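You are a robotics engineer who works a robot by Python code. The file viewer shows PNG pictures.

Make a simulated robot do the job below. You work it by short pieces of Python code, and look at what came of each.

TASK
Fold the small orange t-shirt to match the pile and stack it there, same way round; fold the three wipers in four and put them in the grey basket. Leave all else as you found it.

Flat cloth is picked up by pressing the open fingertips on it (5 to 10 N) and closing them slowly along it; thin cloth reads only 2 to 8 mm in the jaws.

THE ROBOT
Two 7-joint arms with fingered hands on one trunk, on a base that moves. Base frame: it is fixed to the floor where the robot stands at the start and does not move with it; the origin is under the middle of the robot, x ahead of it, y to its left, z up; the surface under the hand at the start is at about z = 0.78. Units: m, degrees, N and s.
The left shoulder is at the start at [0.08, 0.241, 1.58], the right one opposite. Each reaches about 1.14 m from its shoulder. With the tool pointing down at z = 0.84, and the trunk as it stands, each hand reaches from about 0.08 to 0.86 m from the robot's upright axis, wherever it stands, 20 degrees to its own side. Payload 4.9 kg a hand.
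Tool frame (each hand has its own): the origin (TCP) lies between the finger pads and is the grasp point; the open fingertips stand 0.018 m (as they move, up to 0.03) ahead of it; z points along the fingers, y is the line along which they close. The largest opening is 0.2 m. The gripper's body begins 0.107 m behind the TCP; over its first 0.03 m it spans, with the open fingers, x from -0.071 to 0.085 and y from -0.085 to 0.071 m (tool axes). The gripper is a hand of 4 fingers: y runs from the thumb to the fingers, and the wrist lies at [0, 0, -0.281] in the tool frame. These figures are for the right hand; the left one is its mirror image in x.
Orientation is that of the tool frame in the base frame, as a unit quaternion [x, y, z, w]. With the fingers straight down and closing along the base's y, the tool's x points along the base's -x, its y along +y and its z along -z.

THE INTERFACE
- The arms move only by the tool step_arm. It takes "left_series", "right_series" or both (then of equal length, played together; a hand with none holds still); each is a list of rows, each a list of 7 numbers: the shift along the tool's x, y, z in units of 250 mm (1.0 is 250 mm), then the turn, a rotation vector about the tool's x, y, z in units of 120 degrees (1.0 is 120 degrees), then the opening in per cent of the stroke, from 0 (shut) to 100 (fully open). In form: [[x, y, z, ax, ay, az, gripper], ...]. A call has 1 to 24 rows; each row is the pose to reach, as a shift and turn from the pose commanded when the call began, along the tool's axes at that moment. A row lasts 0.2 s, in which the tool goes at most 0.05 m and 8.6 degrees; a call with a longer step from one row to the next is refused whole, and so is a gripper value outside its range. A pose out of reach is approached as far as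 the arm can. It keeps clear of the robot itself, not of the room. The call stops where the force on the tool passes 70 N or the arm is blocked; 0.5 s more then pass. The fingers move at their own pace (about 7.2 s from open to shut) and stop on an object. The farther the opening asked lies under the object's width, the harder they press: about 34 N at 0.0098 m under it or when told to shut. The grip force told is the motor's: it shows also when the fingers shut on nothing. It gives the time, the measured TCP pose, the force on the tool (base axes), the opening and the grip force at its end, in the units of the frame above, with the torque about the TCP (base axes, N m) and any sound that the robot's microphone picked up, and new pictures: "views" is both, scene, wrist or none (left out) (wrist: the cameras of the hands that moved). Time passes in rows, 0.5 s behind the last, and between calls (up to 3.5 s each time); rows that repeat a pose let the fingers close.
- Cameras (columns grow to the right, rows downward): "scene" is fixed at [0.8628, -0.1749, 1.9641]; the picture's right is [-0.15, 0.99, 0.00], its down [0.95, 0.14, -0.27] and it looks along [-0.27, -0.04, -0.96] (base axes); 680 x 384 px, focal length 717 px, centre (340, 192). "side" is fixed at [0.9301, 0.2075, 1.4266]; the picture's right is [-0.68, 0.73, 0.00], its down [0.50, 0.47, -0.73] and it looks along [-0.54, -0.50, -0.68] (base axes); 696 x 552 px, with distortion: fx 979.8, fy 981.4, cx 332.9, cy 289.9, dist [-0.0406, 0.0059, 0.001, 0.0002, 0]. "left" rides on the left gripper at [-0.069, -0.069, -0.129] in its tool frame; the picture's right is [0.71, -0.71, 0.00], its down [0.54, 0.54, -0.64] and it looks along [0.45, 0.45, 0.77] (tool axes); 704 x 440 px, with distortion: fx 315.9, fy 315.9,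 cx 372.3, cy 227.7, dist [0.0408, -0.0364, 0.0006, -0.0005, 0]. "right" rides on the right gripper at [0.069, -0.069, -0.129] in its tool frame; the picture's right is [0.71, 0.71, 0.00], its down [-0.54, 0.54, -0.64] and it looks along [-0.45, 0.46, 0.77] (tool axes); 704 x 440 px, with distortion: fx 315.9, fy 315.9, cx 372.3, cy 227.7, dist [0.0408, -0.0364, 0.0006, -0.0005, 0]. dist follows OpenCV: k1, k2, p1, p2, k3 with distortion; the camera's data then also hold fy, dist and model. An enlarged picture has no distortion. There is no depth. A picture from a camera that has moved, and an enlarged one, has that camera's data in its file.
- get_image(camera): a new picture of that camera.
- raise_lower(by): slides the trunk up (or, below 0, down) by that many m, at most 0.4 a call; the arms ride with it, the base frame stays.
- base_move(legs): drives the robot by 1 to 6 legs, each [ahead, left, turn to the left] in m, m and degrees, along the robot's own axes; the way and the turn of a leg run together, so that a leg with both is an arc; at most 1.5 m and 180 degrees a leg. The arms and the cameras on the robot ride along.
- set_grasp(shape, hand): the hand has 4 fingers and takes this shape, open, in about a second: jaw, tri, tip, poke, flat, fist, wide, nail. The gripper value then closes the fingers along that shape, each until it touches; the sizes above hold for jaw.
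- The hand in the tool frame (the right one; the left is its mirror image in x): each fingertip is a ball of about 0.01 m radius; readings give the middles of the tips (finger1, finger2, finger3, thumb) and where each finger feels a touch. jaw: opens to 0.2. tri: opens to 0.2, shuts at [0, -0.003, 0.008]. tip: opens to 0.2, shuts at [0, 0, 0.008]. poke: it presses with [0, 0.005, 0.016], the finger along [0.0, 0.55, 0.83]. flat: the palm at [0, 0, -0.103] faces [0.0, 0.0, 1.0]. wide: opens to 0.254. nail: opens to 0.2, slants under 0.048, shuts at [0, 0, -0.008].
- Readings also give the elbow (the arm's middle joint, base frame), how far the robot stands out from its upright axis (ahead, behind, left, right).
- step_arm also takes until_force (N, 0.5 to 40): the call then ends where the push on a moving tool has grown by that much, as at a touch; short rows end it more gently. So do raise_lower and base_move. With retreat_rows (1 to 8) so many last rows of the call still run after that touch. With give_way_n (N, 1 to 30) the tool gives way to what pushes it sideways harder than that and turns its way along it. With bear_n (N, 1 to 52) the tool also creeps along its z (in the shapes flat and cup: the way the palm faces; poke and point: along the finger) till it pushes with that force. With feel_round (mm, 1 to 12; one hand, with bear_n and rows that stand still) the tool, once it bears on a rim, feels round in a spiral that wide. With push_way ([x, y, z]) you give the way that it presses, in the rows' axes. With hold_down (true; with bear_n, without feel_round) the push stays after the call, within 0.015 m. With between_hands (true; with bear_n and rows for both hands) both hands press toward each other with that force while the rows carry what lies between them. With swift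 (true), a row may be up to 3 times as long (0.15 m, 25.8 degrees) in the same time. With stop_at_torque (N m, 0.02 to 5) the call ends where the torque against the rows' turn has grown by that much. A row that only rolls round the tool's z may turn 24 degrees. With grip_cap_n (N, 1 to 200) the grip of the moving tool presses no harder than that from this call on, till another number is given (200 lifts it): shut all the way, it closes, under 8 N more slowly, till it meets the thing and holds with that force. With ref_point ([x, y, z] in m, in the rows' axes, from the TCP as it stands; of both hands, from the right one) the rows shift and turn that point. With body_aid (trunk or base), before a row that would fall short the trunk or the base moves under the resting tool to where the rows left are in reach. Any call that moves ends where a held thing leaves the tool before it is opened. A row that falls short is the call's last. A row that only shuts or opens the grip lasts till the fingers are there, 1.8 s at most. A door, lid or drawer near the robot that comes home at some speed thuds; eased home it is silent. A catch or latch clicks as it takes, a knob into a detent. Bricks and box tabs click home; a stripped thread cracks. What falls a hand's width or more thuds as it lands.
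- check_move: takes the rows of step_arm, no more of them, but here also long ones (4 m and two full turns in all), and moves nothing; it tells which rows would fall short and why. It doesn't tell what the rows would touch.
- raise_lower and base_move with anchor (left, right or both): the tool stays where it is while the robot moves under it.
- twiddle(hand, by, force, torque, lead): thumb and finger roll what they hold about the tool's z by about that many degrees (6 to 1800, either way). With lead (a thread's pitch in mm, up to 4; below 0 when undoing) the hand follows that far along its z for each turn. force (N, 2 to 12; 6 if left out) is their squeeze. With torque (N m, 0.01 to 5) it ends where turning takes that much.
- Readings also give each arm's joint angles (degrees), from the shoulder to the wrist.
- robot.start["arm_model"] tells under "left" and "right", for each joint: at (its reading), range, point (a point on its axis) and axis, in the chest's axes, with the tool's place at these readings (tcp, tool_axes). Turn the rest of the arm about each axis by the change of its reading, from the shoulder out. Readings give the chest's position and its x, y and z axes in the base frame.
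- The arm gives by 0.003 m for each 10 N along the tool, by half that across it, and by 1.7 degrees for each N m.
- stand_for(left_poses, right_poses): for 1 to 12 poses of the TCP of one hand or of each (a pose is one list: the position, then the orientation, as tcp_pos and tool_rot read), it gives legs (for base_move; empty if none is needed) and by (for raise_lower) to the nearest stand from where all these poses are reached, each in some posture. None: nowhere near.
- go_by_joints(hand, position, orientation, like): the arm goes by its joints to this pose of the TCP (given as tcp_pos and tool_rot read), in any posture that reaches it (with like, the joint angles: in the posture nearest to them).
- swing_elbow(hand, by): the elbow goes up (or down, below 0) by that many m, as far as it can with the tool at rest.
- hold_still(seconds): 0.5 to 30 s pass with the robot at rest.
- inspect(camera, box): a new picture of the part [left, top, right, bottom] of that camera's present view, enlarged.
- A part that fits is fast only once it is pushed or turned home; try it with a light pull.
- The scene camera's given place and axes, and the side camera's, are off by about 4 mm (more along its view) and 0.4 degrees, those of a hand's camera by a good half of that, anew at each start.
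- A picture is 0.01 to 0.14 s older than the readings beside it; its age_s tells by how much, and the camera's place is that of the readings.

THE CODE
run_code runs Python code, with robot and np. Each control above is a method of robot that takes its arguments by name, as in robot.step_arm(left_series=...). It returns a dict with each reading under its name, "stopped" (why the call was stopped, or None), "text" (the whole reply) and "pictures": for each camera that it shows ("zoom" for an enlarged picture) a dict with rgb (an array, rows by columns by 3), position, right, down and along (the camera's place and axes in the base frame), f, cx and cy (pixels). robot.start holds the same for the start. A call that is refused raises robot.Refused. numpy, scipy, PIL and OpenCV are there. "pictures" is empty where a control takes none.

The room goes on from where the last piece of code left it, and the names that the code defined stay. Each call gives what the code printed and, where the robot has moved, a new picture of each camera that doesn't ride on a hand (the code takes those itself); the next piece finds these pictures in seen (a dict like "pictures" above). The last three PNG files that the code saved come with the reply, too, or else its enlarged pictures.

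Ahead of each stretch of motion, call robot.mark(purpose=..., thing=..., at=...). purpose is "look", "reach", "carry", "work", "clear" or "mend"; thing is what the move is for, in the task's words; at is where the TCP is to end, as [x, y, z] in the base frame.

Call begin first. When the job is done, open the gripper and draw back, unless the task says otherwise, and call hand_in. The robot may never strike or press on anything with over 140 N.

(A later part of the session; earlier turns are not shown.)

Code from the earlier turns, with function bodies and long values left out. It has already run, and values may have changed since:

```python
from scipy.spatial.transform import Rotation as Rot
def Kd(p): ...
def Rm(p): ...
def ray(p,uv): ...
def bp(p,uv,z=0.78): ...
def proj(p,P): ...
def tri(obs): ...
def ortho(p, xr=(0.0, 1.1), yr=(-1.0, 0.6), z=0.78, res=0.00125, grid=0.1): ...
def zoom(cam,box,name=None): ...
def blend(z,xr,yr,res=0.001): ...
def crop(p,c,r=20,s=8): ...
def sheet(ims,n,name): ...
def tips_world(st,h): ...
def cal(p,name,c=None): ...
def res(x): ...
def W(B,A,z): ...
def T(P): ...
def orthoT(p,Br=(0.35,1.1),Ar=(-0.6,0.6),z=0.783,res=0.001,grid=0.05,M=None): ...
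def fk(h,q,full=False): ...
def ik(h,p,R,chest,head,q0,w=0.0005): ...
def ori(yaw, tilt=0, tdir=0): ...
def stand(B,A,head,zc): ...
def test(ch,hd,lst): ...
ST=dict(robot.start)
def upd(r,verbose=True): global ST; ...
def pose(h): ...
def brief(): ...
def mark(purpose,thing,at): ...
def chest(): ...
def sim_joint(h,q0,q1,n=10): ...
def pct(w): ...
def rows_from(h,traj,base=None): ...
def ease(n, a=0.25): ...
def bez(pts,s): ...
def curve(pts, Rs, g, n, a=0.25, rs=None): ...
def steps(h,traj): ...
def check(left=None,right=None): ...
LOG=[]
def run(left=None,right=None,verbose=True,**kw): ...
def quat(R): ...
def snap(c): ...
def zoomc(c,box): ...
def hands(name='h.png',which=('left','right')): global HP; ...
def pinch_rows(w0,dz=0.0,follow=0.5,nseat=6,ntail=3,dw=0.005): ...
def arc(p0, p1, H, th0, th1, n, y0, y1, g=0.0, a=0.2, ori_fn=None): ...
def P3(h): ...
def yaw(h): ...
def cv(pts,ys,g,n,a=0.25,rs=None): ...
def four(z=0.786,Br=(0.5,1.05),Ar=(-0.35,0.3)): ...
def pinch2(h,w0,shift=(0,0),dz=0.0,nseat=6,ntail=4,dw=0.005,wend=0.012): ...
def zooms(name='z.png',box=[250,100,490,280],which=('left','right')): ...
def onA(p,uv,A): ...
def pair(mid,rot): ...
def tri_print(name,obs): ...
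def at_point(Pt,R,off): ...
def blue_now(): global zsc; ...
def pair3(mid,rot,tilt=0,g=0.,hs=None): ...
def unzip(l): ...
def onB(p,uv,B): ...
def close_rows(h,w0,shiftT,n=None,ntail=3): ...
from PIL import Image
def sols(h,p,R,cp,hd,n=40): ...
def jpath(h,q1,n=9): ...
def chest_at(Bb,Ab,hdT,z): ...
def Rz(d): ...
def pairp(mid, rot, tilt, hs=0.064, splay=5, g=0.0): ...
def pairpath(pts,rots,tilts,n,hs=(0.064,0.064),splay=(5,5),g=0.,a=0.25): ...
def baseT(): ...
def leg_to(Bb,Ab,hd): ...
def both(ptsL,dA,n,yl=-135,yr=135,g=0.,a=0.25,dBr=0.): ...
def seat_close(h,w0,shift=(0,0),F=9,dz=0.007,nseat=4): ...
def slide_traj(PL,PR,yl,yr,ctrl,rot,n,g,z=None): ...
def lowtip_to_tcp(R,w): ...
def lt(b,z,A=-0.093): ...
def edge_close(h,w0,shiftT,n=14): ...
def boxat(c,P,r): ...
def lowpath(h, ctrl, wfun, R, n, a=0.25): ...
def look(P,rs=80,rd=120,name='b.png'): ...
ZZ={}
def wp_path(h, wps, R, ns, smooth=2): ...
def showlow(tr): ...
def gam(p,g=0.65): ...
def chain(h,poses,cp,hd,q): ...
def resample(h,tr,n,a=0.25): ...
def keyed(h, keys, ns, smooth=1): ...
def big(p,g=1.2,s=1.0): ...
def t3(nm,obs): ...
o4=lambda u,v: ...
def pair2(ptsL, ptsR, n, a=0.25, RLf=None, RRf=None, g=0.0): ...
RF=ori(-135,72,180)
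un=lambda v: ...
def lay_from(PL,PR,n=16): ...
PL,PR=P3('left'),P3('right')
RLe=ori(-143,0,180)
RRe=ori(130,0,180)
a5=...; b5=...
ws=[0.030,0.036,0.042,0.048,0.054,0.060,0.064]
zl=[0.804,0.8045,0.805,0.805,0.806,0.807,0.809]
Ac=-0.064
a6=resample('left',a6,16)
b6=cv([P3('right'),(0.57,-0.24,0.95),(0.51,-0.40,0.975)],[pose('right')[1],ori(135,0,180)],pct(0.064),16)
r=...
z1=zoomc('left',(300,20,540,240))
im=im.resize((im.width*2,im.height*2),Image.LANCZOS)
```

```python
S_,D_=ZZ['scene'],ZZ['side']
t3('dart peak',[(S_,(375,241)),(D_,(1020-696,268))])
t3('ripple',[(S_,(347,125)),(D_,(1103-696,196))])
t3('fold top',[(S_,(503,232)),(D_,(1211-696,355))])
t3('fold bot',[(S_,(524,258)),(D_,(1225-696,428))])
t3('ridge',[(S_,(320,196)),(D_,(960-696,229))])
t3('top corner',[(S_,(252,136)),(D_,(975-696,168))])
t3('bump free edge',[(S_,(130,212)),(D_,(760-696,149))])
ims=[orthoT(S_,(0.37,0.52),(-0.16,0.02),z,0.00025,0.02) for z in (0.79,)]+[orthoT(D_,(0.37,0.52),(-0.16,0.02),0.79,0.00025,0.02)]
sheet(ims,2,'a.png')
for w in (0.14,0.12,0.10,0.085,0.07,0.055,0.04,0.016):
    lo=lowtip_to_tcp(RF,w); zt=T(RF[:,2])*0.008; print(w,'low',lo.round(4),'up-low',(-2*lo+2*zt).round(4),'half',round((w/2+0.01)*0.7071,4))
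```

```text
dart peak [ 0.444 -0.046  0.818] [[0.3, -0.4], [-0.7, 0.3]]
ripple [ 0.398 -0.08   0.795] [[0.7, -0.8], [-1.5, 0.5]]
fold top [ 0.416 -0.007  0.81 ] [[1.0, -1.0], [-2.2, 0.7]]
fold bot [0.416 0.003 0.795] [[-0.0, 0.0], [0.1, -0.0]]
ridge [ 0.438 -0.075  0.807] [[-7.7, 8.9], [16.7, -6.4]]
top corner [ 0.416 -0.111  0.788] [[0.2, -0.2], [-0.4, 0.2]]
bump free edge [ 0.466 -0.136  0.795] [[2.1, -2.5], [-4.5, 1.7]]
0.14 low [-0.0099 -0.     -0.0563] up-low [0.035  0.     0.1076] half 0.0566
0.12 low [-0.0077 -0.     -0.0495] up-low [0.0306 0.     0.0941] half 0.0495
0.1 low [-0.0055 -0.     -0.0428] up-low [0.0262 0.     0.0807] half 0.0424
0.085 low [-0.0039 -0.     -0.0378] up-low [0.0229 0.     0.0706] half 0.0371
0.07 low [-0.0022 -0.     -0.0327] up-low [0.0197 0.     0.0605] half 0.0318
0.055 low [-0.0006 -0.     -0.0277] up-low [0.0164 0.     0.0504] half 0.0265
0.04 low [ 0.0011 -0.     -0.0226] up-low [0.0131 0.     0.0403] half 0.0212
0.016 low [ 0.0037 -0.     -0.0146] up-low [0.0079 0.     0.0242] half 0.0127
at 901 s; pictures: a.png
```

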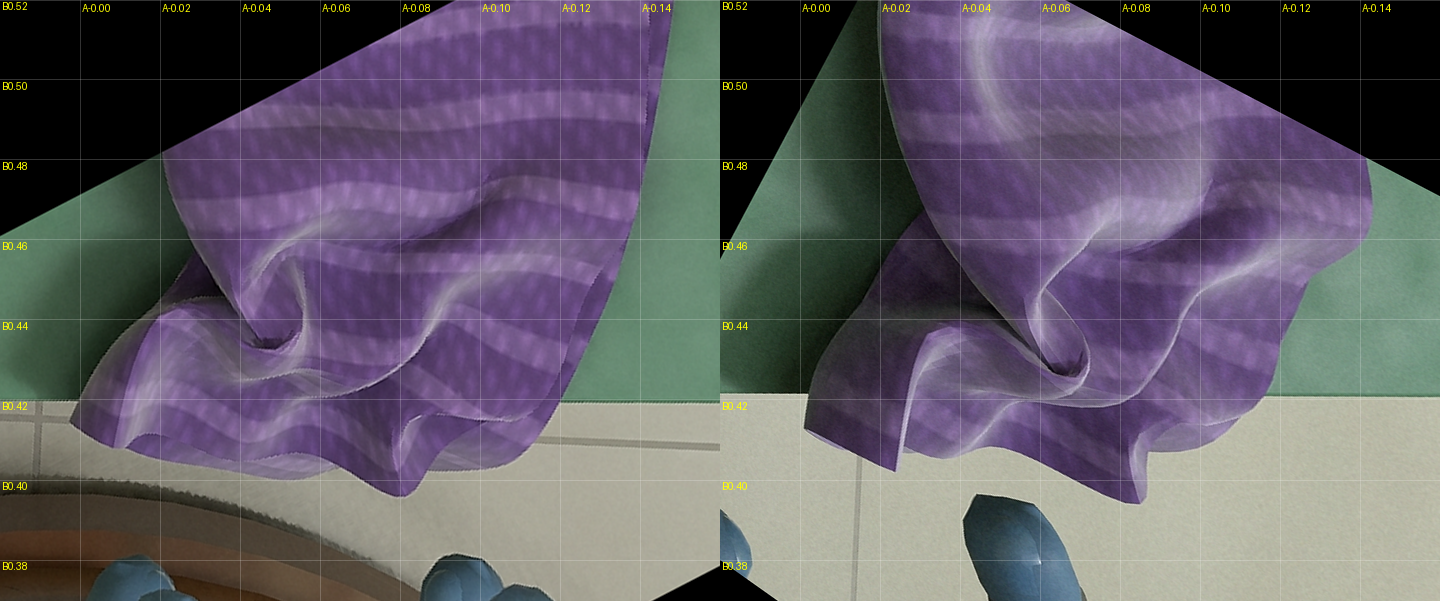

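```python
print(ST['left_fingertips'], T(tips_world(ST,'left')).round(3) if False else [T(t).round(3).tolist() for t in tips_world(ST,'left')])
def RFy(d): return Rot.from_euler('z',d,degrees=True).as_matrix()@RF
def up2tcp(U,R,w):
    lo=lowtip_to_tcp(R,w); zt=T(R[:,2])*0.008
    return np.array(U)-(-lo+2*zt)
def ukey(B,A,z,R,w): return (*up2tcp((B,A,z),R,w),R,w)
ks=[ukey(0.385,-0.063,0.826,RFy(6),0.134),ukey(0.453,-0.062,0.826,RFy(14),0.13),ukey(0.459,-0.062,0.7965,RFy(14),0.102),ukey(0.420,-0.063,0.7955,RFy(12),0.098)]
a7=keyed('left',ks,[6,5,6,7],1)
r=check(a7)
for p,Q,g in a7[::2]+a7[-1:]:
    w=g/500; tp=[T(p+Q@np.array(v)).round(3).tolist() for v in[(w/2+0.01,0,0.008),(0,w/2+0.01,0.008),(-w/2-0.01,0,0.008),(0,-w/2-0.01,0.008)]]
    print(round(w,3),sorted(tp,key=lambda t:(-round(t[2],2),-t[1])))
```

```text
[[-0.0588, 0.0002, 0.0086], [-0.0001, 0.0594, 0.0084], [0.0589, 0.0001, 0.0083], [0.0, -0.0588, 0.008]] [[0.342, -0.023, 0.73], [0.342, -0.106, 0.729], [0.368, -0.106, 0.809], [0.368, -0.023, 0.809]]
left max step (np.float64(0.0138), np.float64(1.6))
every row is in reach
left fingertips at the last pose, as now bent (base frame): [[0.357, -0.151, 0.716], [0.347, -0.234, 0.716], [0.371, -0.237, 0.795], [0.382, -0.154, 0.795]]
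0.104 [[0.37, -0.02, 0.812], [0.372, -0.108, 0.812], [0.343, -0.021, 0.728], [0.344, -0.109, 0.728]]
0.116 [[0.374, -0.016, 0.818], [0.379, -0.112, 0.818], [0.344, -0.017, 0.726], [0.349, -0.113, 0.726]]
0.128 [[0.378, -0.011, 0.823], [0.387, -0.115, 0.823], [0.345, -0.014, 0.724], [0.354, -0.118, 0.724]]
0.133 [[0.391, -0.009, 0.826], [0.406, -0.116, 0.826], [0.358, -0.014, 0.723], [0.373, -0.121, 0.723]]
0.132 [[0.416, -0.01, 0.826], [0.436, -0.115, 0.826], [0.383, -0.016, 0.724], [0.403, -0.121, 0.724]]
0.129 [[0.437, -0.011, 0.825], [0.463, -0.113, 0.825], [0.406, -0.019, 0.725], [0.431, -0.121, 0.725]]
0.121 [[0.443, -0.014, 0.816], [0.467, -0.11, 0.816], [0.413, -0.021, 0.722], [0.437, -0.118, 0.722]]
0.111 [[0.446, -0.017, 0.806], [0.468, -0.107, 0.806], [0.418, -0.024, 0.718], [0.44, -0.114, 0.718]]
0.103 [[0.447, -0.02, 0.798], [0.468, -0.104, 0.798], [0.421, -0.026, 0.715], [0.442, -0.111, 0.715]]
0.101 [[0.438, -0.021, 0.796], [0.458, -0.104, 0.796], [0.412, -0.027, 0.715], [0.432, -0.11, 0.715]]
0.1 [[0.427, -0.021, 0.796], [0.446, -0.104, 0.796], [0.402, -0.027, 0.715], [0.421, -0.11, 0.715]]
0.099 [[0.417, -0.022, 0.796], [0.434, -0.104, 0.796], [0.391, -0.027, 0.716], [0.409, -0.109, 0.716]]
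0.098 [[0.411, -0.022, 0.796], [0.429, -0.104, 0.796], [0.386, -0.028, 0.716], [0.403, -0.109, 0.716]]
at 901 s; pictures: scene, side
```

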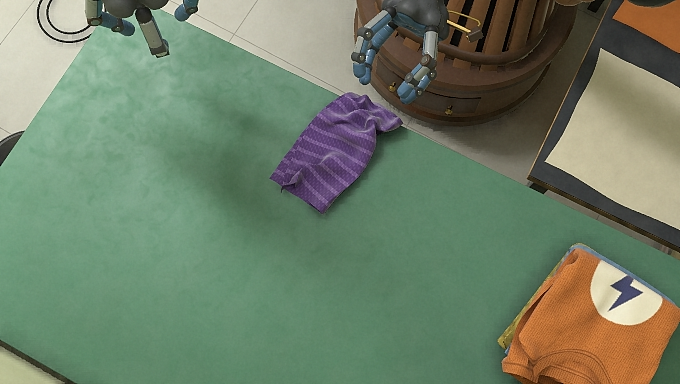

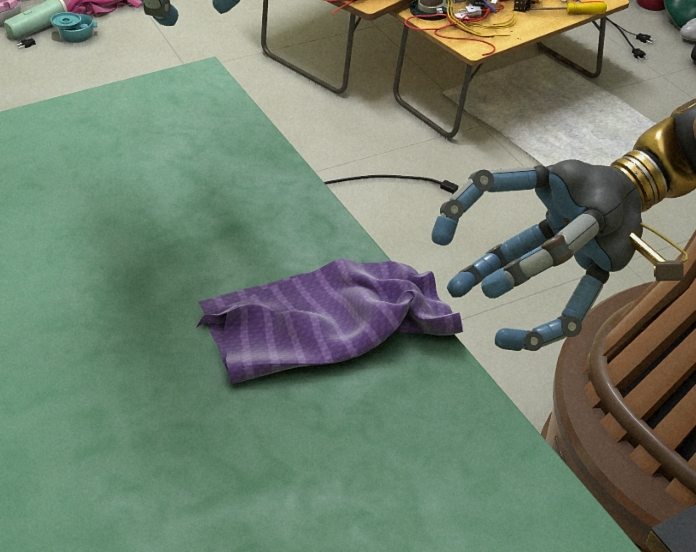

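```python
a7=keyed('left',ks[:3],[7,5,6],1)
mark('reach','purple wiper',a7[-1][0])
r=run(a7)
print([T(t).round(3).tolist() for t in tips_world(ST,'left')])
look((0.43,-0.065,0.79),rs=55,rd=90,name='b.png')
hands('h.png',('left',))
```

```text
t 905.3 stopped: None | base [-0.2283, 0.0095, -15.7] chest z 1.4227
  left [ 0.4394 -0.0683  0.7628] yaw -93 z [ 0.93  0.22 -0.3 ] w 0.076 gf 7.0 F [-4.8  1.9 16.3] q [7, 47, -123, 76, -20, -93, -8] el [0.16 0.2  1.1 ]
  right [ 0.5078 -0.4007  0.9758] yaw 135 z [ 0. -0. -1.] w 0.064 gf 0.2 F [-0.2 -0.7 -1.5] q [56, 82, -103, 92, 81, -78, -94] el [ 0.17 -0.63  1.35]
[[0.429, -0.05, 0.744], [0.438, -0.091, 0.743], [0.456, -0.088, 0.79], [0.445, -0.036, 0.79]]
at 906 s; pictures: scene, side, b.png, h.png
```

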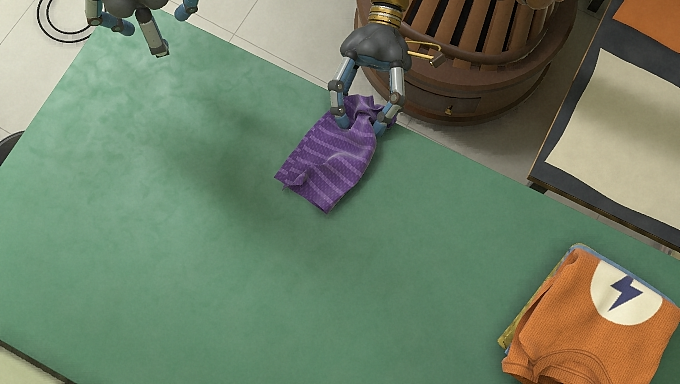

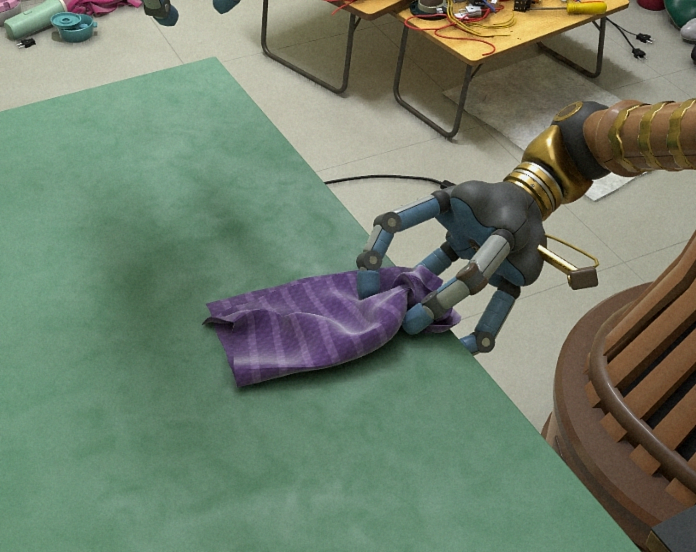

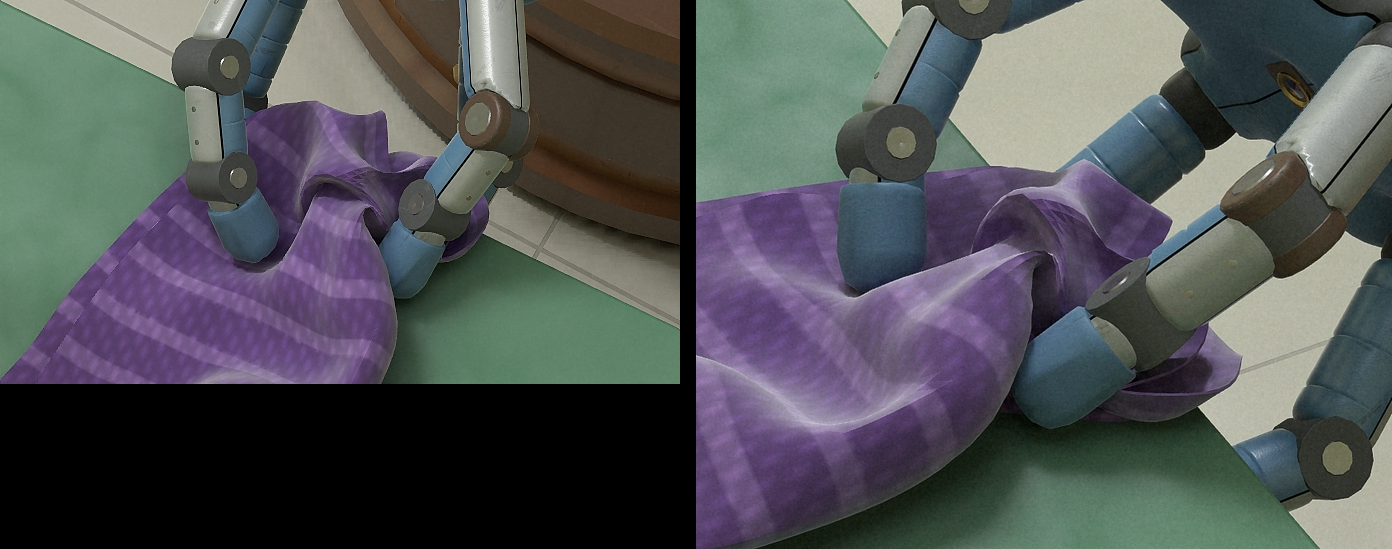

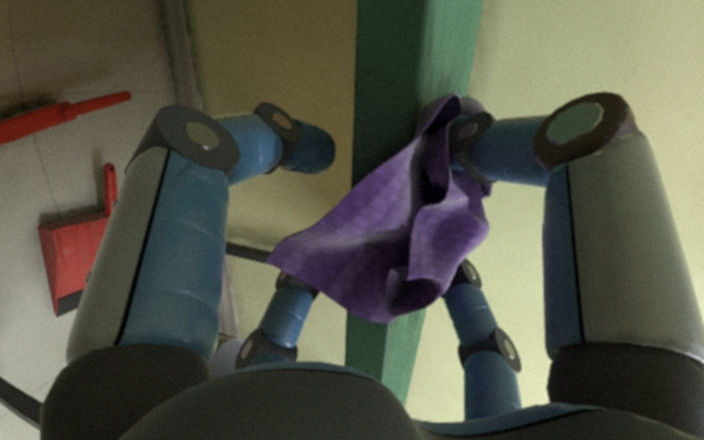

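```python
print(T(a7[-1][0]), P3('left'), np.degrees(Rot.from_matrix(a7[-1][1].T@pose('left')[1]).as_rotvec()))
```

```text
[ 0.43868449 -0.06706523  0.75794973] [ 0.43936585 -0.06827626  0.7628    ] [-0.00184902  0.60010399  0.15221751]
at 906 s; pictures: none, as the robot has not moved
```

```python
cmd=(a7[-1][0],a7[-1][1])
R14=RFy(14); Pt=W(*up2tcp((0.456,-0.063,0.7965),R14,0.094))
tr=[(cmd[0]+(Pt-cmd[0])*s,R14,pct(0.094)) for s in (0.6,1,1,1,1,1)]
mark('mend','purple wiper',Pt)
r=upd(robot.step_arm(left_series=rows_from('left',tr,cmd))); LOG.append(r['text'])
print(T(Pt).round(4),[T(t).round(3).tolist() for t in tips_world(ST,'left')])
look((0.43,-0.065,0.79),rs=55,rd=90,name='b.png')
hands('h.png',('left',))
```

```text
t 907.9 stopped: None | base [-0.2284, 0.0095, -15.6] chest z 1.4222
  left [ 0.4363 -0.0675  0.7605] yaw -94 z [ 0.92  0.22 -0.31] w 0.0942 gf 0.0 F [-1.5  2.5  0.5] q [8, 47, -123, 77, -20, -93, -9] el [0.16 0.2  1.1 ]
  right [ 0.5088 -0.4005  0.9753] yaw 135 z [ 0. -0. -1.] w 0.064 gf 0.0 F [-0.3 -0.3 -1.5] q [56, 82, -102, 92, 81, -78, -94] el [ 0.17 -0.63  1.35]
[ 0.4365 -0.0679  0.7606] [[0.423, -0.03, 0.721], [0.441, -0.107, 0.72], [0.466, -0.102, 0.797], [0.446, -0.023, 0.796]]
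at 908 s; pictures: scene, side, b.png, h.png
```

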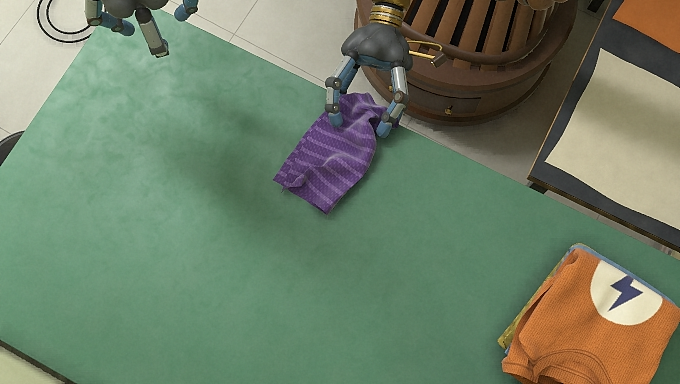

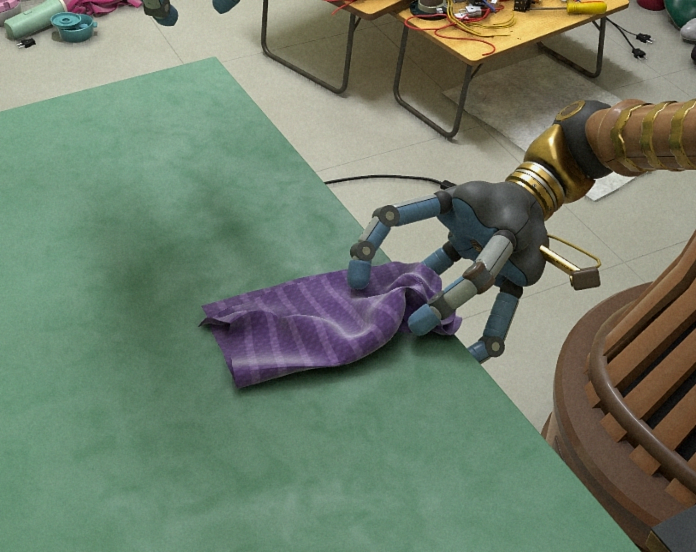

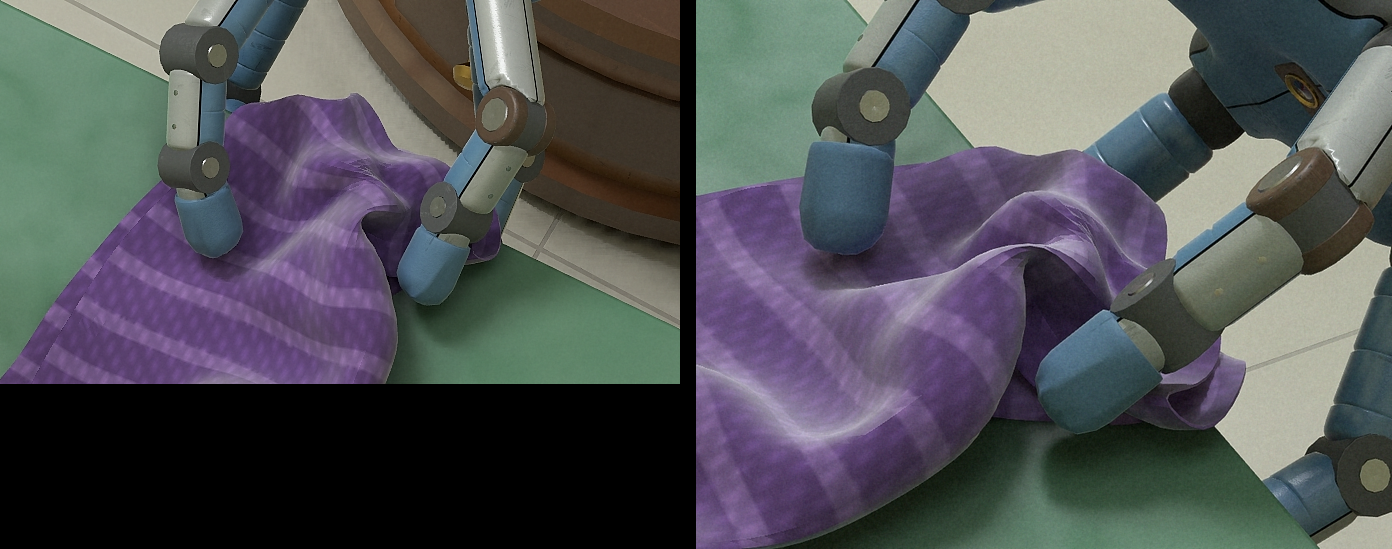

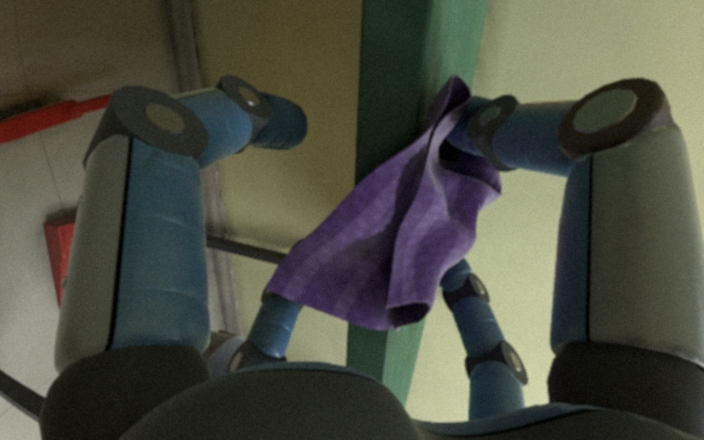

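```python
a8=keyed('left',[ukey(0.454,-0.063,0.7935,RFy(14),0.094),ukey(0.422,-0.064,0.793,RFy(12),0.094)],[2,8],1)
a8=[(p,Q,pct(0.094)) for p,Q,g in a8]
mark('work','purple wiper',a8[-1][0])
r=run(a8)
print([T(t).round(3).tolist() for t in tips_world(ST,'left')])
look((0.42,-0.065,0.79),rs=55,rd=90,name='b.png')
hands('h.png',('left',))
```

```text
t 910.3 stopped: None | base [-0.2284, 0.0095, -15.6] chest z 1.4218
  left [ 0.4026 -0.0684  0.757 ] yaw -95 z [ 0.93  0.2  -0.31] w 0.0942 gf 0.1 F [-0.8  4.2 -1.4] q [8, 46, -126, 80, -21, -96, -8] el [0.15 0.21 1.09]
  right [ 0.5087 -0.4004  0.9753] yaw 135 z [ 0. -0. -1.] w 0.064 gf 0.2 F [-0.3 -0.2 -1.9] q [56, 82, -102, 92, 81, -78, -94] el [ 0.17 -0.63  1.35]
[[0.39, -0.031, 0.717], [0.406, -0.108, 0.717], [0.431, -0.103, 0.793], [0.413, -0.024, 0.793]]
at 910 s; pictures: scene, side, b.png, h.png
```

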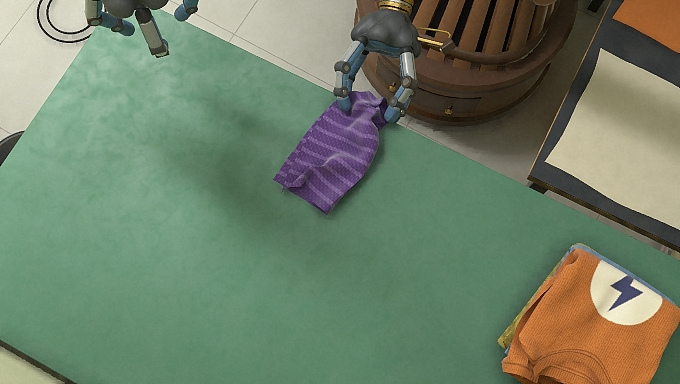

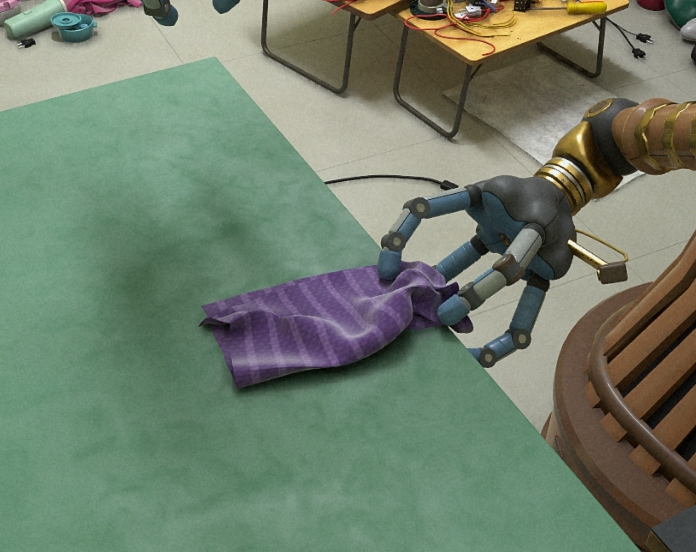

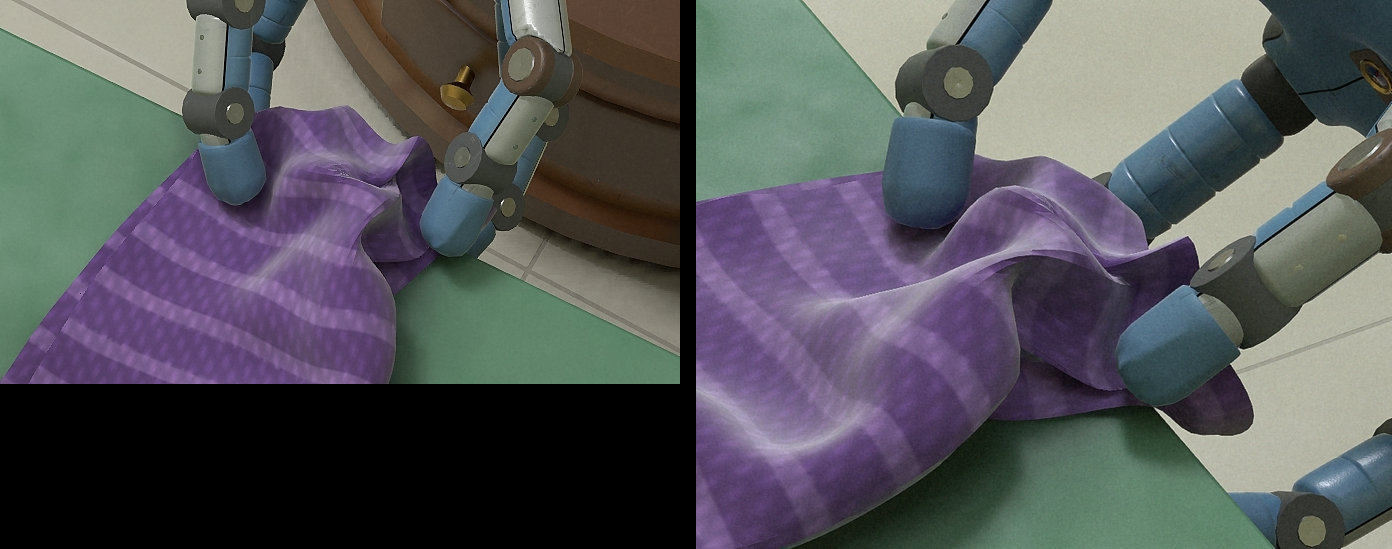

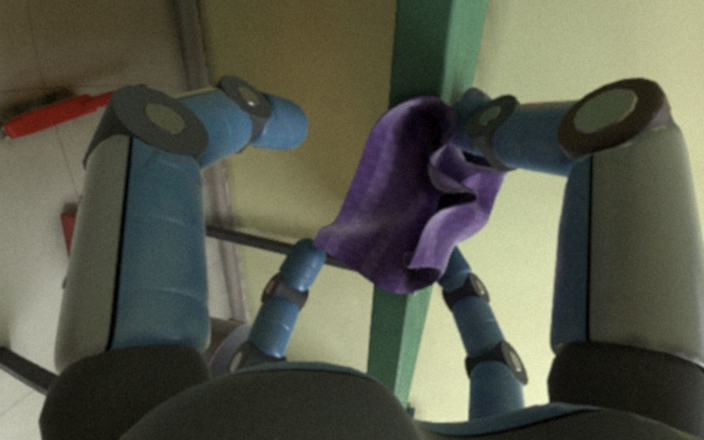

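```python
z1=zoomc('left',(290,70,540,310))
im=gam(z1,0.6); im=im.resize((int(im.width*1.8),int(im.height*1.8)),Image.LANCZOS); im.save('c.png'); print(z1['rgb'].shape)
S_,D_=ZZ['scene'],ZZ['side']
ims=[orthoT(S_,(0.37,0.52),(-0.16,0.02),z,0.00025,0.02) for z in (0.79,)]+[orthoT(D_,(0.37,0.52),(-0.16,0.02),0.79,0.00025,0.02)]
sheet(ims,2,'a.png')
t3('ripple',[(S_,(415,137)),(D_,(1193-696,237))])
for uv in [(315,240),(408,267),(435,285),(422,228),(430,165),(475,198),(420,97),(375,130)]:
    print(uv,[onB(HP['left'],uv,B).round(3).tolist() for B in (0.39,0.40,0.41)])
```

```text
(442, 704, 3)
ripple [ 0.39  -0.049  0.802] [[2.7, -2.8], [-5.6, 1.9]]
(315, 240) [[0.39, -0.086, 0.73], [0.4, -0.093, 0.725], [0.41, -0.099, 0.72]]
(408, 267) [[0.39, -0.089, 0.78], [0.4, -0.096, 0.779], [0.41, -0.103, 0.777]]
(435, 285) [[0.39, -0.096, 0.794], [0.4, -0.103, 0.794], [0.41, -0.111, 0.794]]
(422, 228) [[0.39, -0.067, 0.784], [0.4, -0.072, 0.783], [0.41, -0.077, 0.782]]
(430, 165) [[0.39, -0.038, 0.783], [0.4, -0.041, 0.782], [0.41, -0.044, 0.781]]
(475, 198) [[0.39, -0.049, 0.803], [0.4, -0.053, 0.803], [0.41, -0.056, 0.804]]
(420, 97) [[0.39, -0.013, 0.775], [0.4, -0.014, 0.774], [0.41, -0.015, 0.772]]
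(375, 130) [[0.39, -0.027, 0.759], [0.4, -0.029, 0.756], [0.41, -0.031, 0.753]]
at 910 s; pictures: c.png, a.png
```

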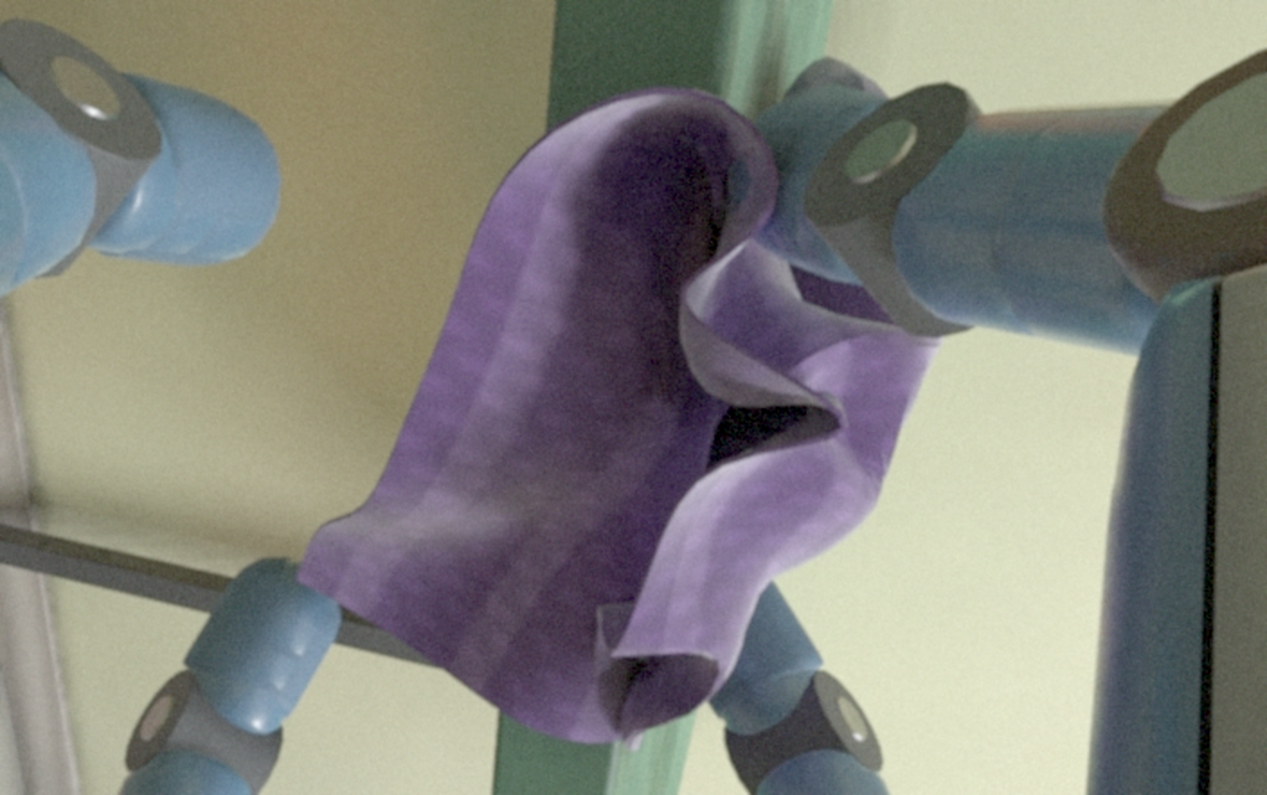

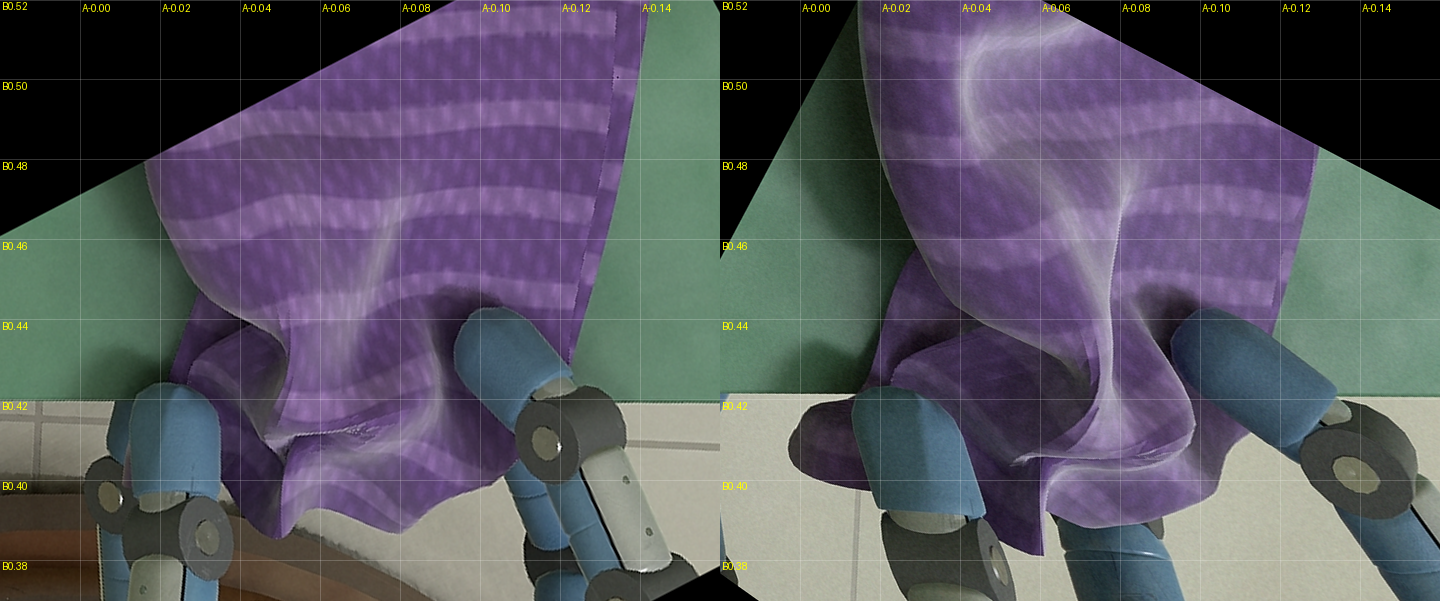

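```python
def lkey(B,A,z,R,w): return (*(np.array((B,A,z))-lowtip_to_tcp(R,w)),R,w)
ks=[lkey(0.421,-0.063,0.729,RFy(6),0.094),lkey(0.423,-0.058,0.7415,RFy(2),0.075),lkey(0.398,-0.059,0.744,RF,0.071),lkey(0.396,-0.061,0.766,RF,0.052),lkey(0.401,-0.062,0.776,RF,0.016)]
a9=keyed('left',ks,[4,4,5,4,7],1)
a9=[(p,Q,min(g,47.)) for p,Q,g in a9]
a9+= [(a9[-1][0],RF,0.)]*3
showlow(a9)
r=check(a9)
```

```text
[ 0.408 -0.067  0.76 ] low [ 0.404 -0.068  0.719] up [ 0.428 -0.063  0.796] 0.094
[ 0.414 -0.065  0.763] low [ 0.409 -0.066  0.723] up [ 0.434 -0.062  0.799] 0.094
[ 0.42  -0.064  0.767] low [ 0.415 -0.065  0.726] up [ 0.44  -0.061  0.802] 0.094
[ 0.424 -0.063  0.769] low [ 0.42  -0.063  0.729] up [ 0.444 -0.06   0.805] 0.093
[ 0.426 -0.061  0.771] low [ 0.421 -0.062  0.732] up [ 0.445 -0.06   0.806] 0.089
[ 0.426 -0.06   0.773] low [ 0.422 -0.06   0.735] up [ 0.445 -0.059  0.806] 0.084
[ 0.426 -0.059  0.774] low [ 0.422 -0.059  0.738] up [ 0.444 -0.058  0.805] 0.08
[ 0.425 -0.058  0.776] low [ 0.422 -0.058  0.741] up [ 0.443 -0.058  0.805] 0.076
[ 0.421 -0.058  0.776] low [ 0.418 -0.058  0.742] up [ 0.439 -0.058  0.805] 0.074
[ 0.416 -0.058  0.776] low [ 0.413 -0.058  0.742] up [ 0.433 -0.058  0.805] 0.073
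[ 0.411 -0.059  0.777] low [ 0.408 -0.059  0.743] up [ 0.428 -0.058  0.805] 0.073
[ 0.405 -0.059  0.777] low [ 0.403 -0.059  0.744] up [ 0.423 -0.059  0.805] 0.072
[ 0.401 -0.059  0.778] low [ 0.399 -0.059  0.745] up [ 0.419 -0.059  0.806] 0.07
[ 0.399 -0.059  0.781] low [ 0.398 -0.059  0.75 ] up [ 0.416 -0.059  0.808] 0.066
[ 0.398 -0.06   0.785] low [ 0.397 -0.06   0.755] up [ 0.415 -0.06   0.81 ] 0.061
[ 0.397 -0.06   0.789] low [ 0.396 -0.06   0.76 ] up [ 0.413 -0.06   0.812] 0.057
[ 0.397 -0.061  0.792] low [ 0.396 -0.061  0.765] up [ 0.412 -0.061  0.813] 0.052
[ 0.396 -0.061  0.792] low [ 0.397 -0.061  0.767] up [ 0.411 -0.061  0.812] 0.047
[ 0.397 -0.061  0.792] low [ 0.397 -0.061  0.769] up [ 0.411 -0.061  0.81 ] 0.042
[ 0.397 -0.061  0.792] low [ 0.398 -0.061  0.77 ] up [ 0.411 -0.061  0.808] 0.037
[ 0.397 -0.062  0.791] low [ 0.399 -0.062  0.772] up [ 0.41  -0.062  0.806] 0.031
[ 0.397 -0.062  0.791] low [ 0.4   -0.062  0.773] up [ 0.41  -0.062  0.804] 0.026
[ 0.397 -0.062  0.791] low [ 0.4   -0.062  0.775] up [ 0.409 -0.062  0.802] 0.021
[ 0.397 -0.062  0.791] low [ 0.401 -0.062  0.776] up [ 0.409 -0.062  0.8  ] 0.016
[ 0.397 -0.062  0.791] low [ 0.403 -0.062  0.781] up [ 0.407 -0.062  0.795] 0.0
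[ 0.397 -0.062  0.791] low [ 0.403 -0.062  0.781] up [ 0.407 -0.062  0.795] 0.0
[ 0.397 -0.062  0.791] low [ 0.403 -0.062  0.781] up [ 0.407 -0.062  0.795] 0.0
left max step (np.float64(0.0068), np.float64(1.6))
every row is in reach
left fingertips at the last pose, as now bent (base frame): [[0.364, -0.149, 0.75], [0.338, -0.224, 0.75], [0.361, -0.232, 0.826], [0.388, -0.156, 0.826]]
at 910 s; pictures: scene, side
```

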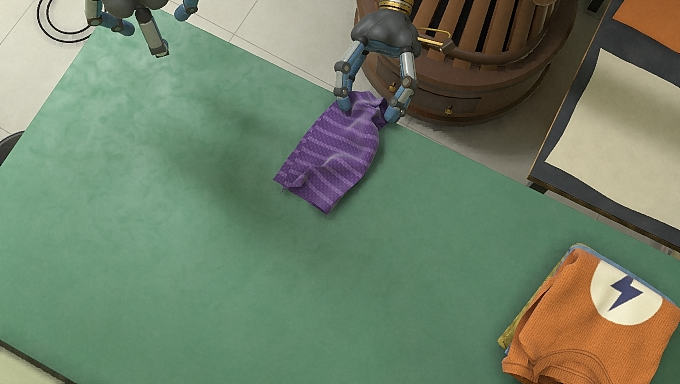

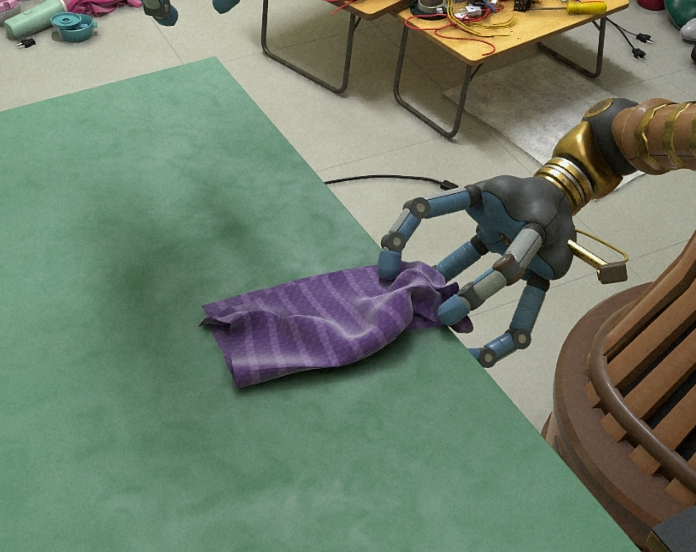

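```python
mark('reach','purple wiper',a9[-1][0])
r=run(a9[:17])
print([T(t).round(3).tolist() for t in tips_world(ST,'left')])
look((0.41,-0.065,0.79),rs=55,rd=90,name='b.png')
z1=zoomc('left',(290,90,520,310))
im=gam(z1,0.6); im=im.resize((int(im.width*1.6),int(im.height*1.6)),Image.LANCZOS); im.save('c.png')
```

```text
t 914.3 stopped: None | base [-0.2284, 0.0095, -15.6] chest z 1.4226
  left [ 0.3966 -0.0606  0.7916] yaw -107 z [ 0.95  0.   -0.31] w 0.052 gf 0.0 F [-0.2  3.4 -2. ] q [16, 54, -136, 93, -25, -92, -8] el [0.18 0.26 1.14]
  right [ 0.5088 -0.4005  0.9751] yaw 135 z [ 0. -0. -1.] w 0.064 gf 0.0 F [-0.4 -1.  -1.3] q [56, 82, -103, 92, 81, -78, -94] el [ 0.17 -0.63  1.35]
[[0.396, -0.037, 0.768], [0.397, -0.084, 0.766], [0.411, -0.084, 0.812], [0.411, -0.037, 0.812]]
at 915 s; pictures: scene, side, b.png, c.png
```

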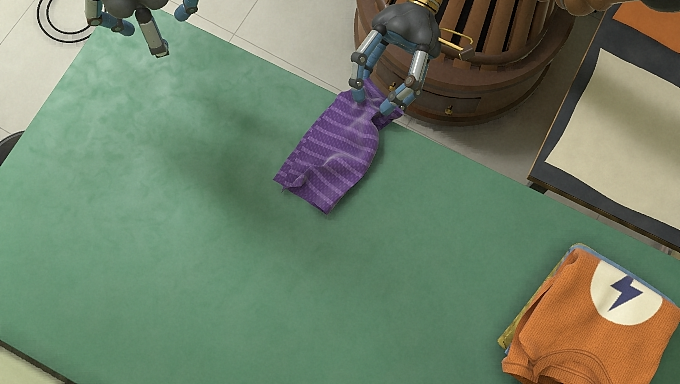

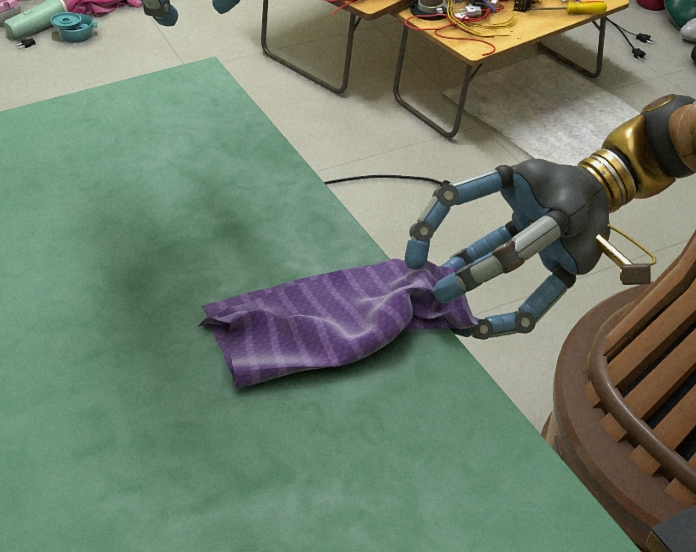

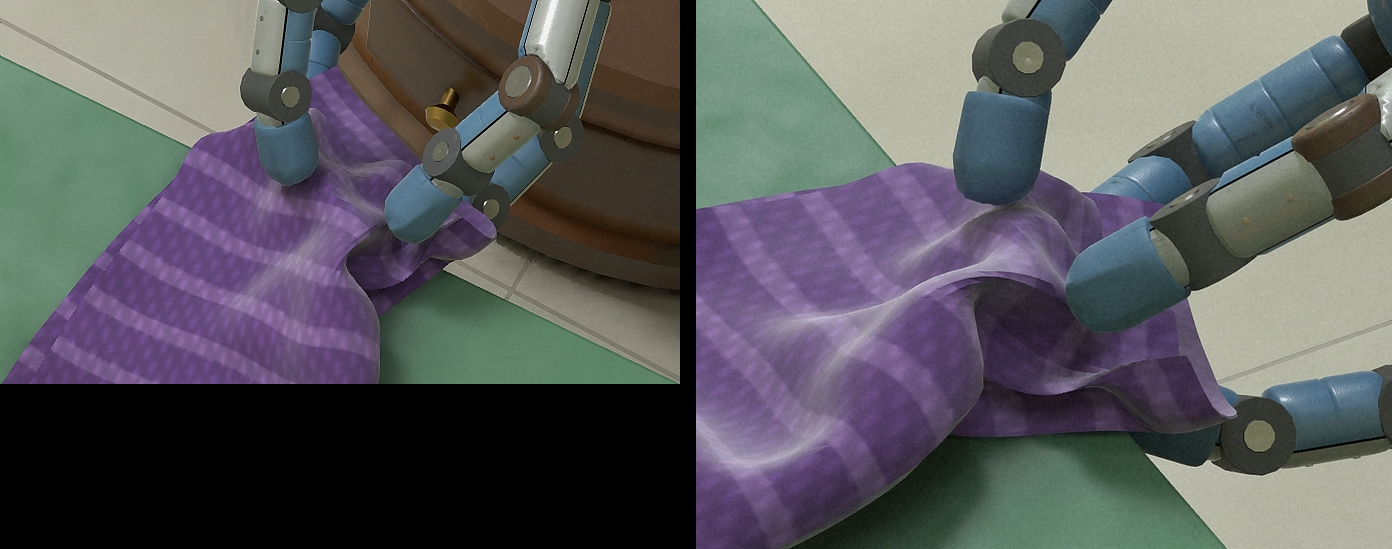

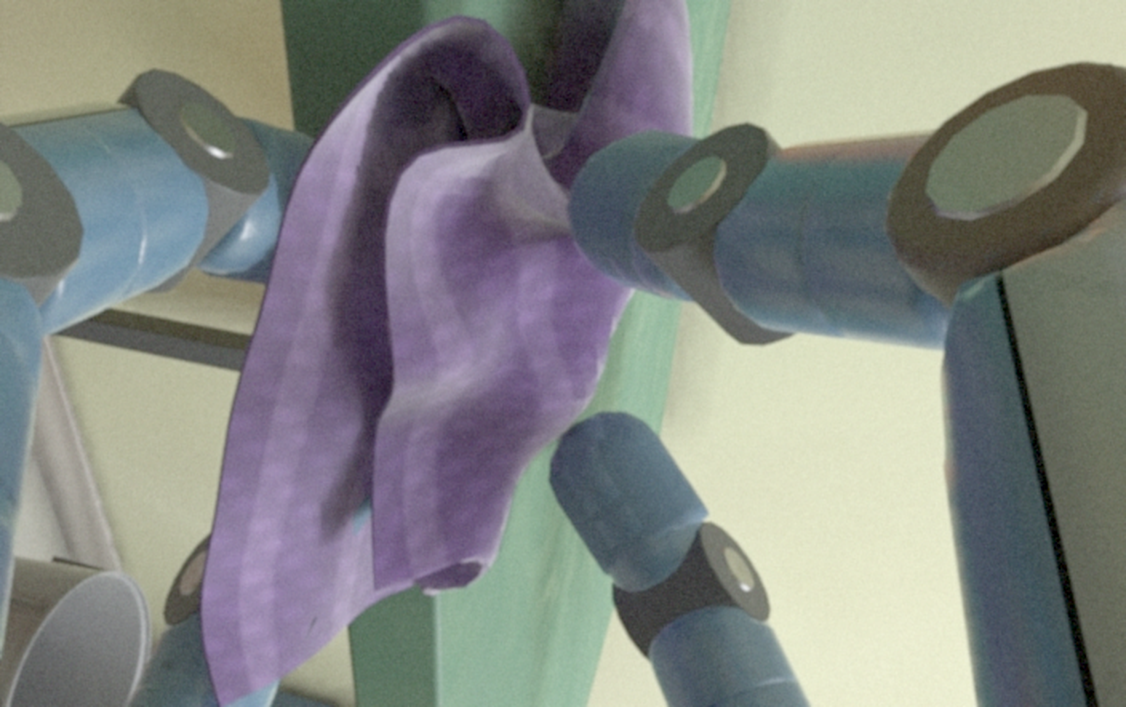

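```python
print(T(bp(ZZ['scene'],(333,67),0.765)).round(3),T(bp(ZZ['scene'],(313,108),0.782)).round(3),T(bp(ZZ['scene'],(495,232),0.785)).round(3))
a10=[(p+W(-0.001,0,0),Q,g) for p,Q,g in a9[17:]]
r=run(a10)
print([T(t).round(3).tolist() for t in tips_world(ST,'left')])
look((0.41,-0.065,0.79),rs=55,rd=90,name='b.png')
z1=zoomc('left',(290,90,520,310))
im=gam(z1,0.6); im=im.resize((int(im.width*1.6),int(im.height*1.6)),Image.LANCZOS); im.save('c.png')
```

```text
[ 0.353 -0.096  0.765] [ 0.38  -0.092  0.782] [ 0.395 -0.006  0.785]
t 918.2 stopped: None | base [-0.2284, 0.0095, -15.6] chest z 1.4227
  left [ 0.396  -0.0626  0.7902] yaw -107 z [ 0.95  0.   -0.31] w 0.0278 gf 24.9 F [ 0.2  4.  -0.4] q [15, 54, -136, 92, -25, -92, -8] el [0.18 0.26 1.13]
  right [ 0.5088 -0.4005  0.9752] yaw 135 z [ 0. -0. -1.] w 0.064 gf 0.0 F [-0.4 -1.  -1.3] q [56, 82, -102, 92, 81, -78, -94] el [ 0.17 -0.63  1.35]
[[0.395, -0.057, 0.782], [0.395, -0.07, 0.78], [0.4, -0.068, 0.798], [0.403, -0.051, 0.8]]
at 918 s; pictures: scene, side, b.png, c.png
```

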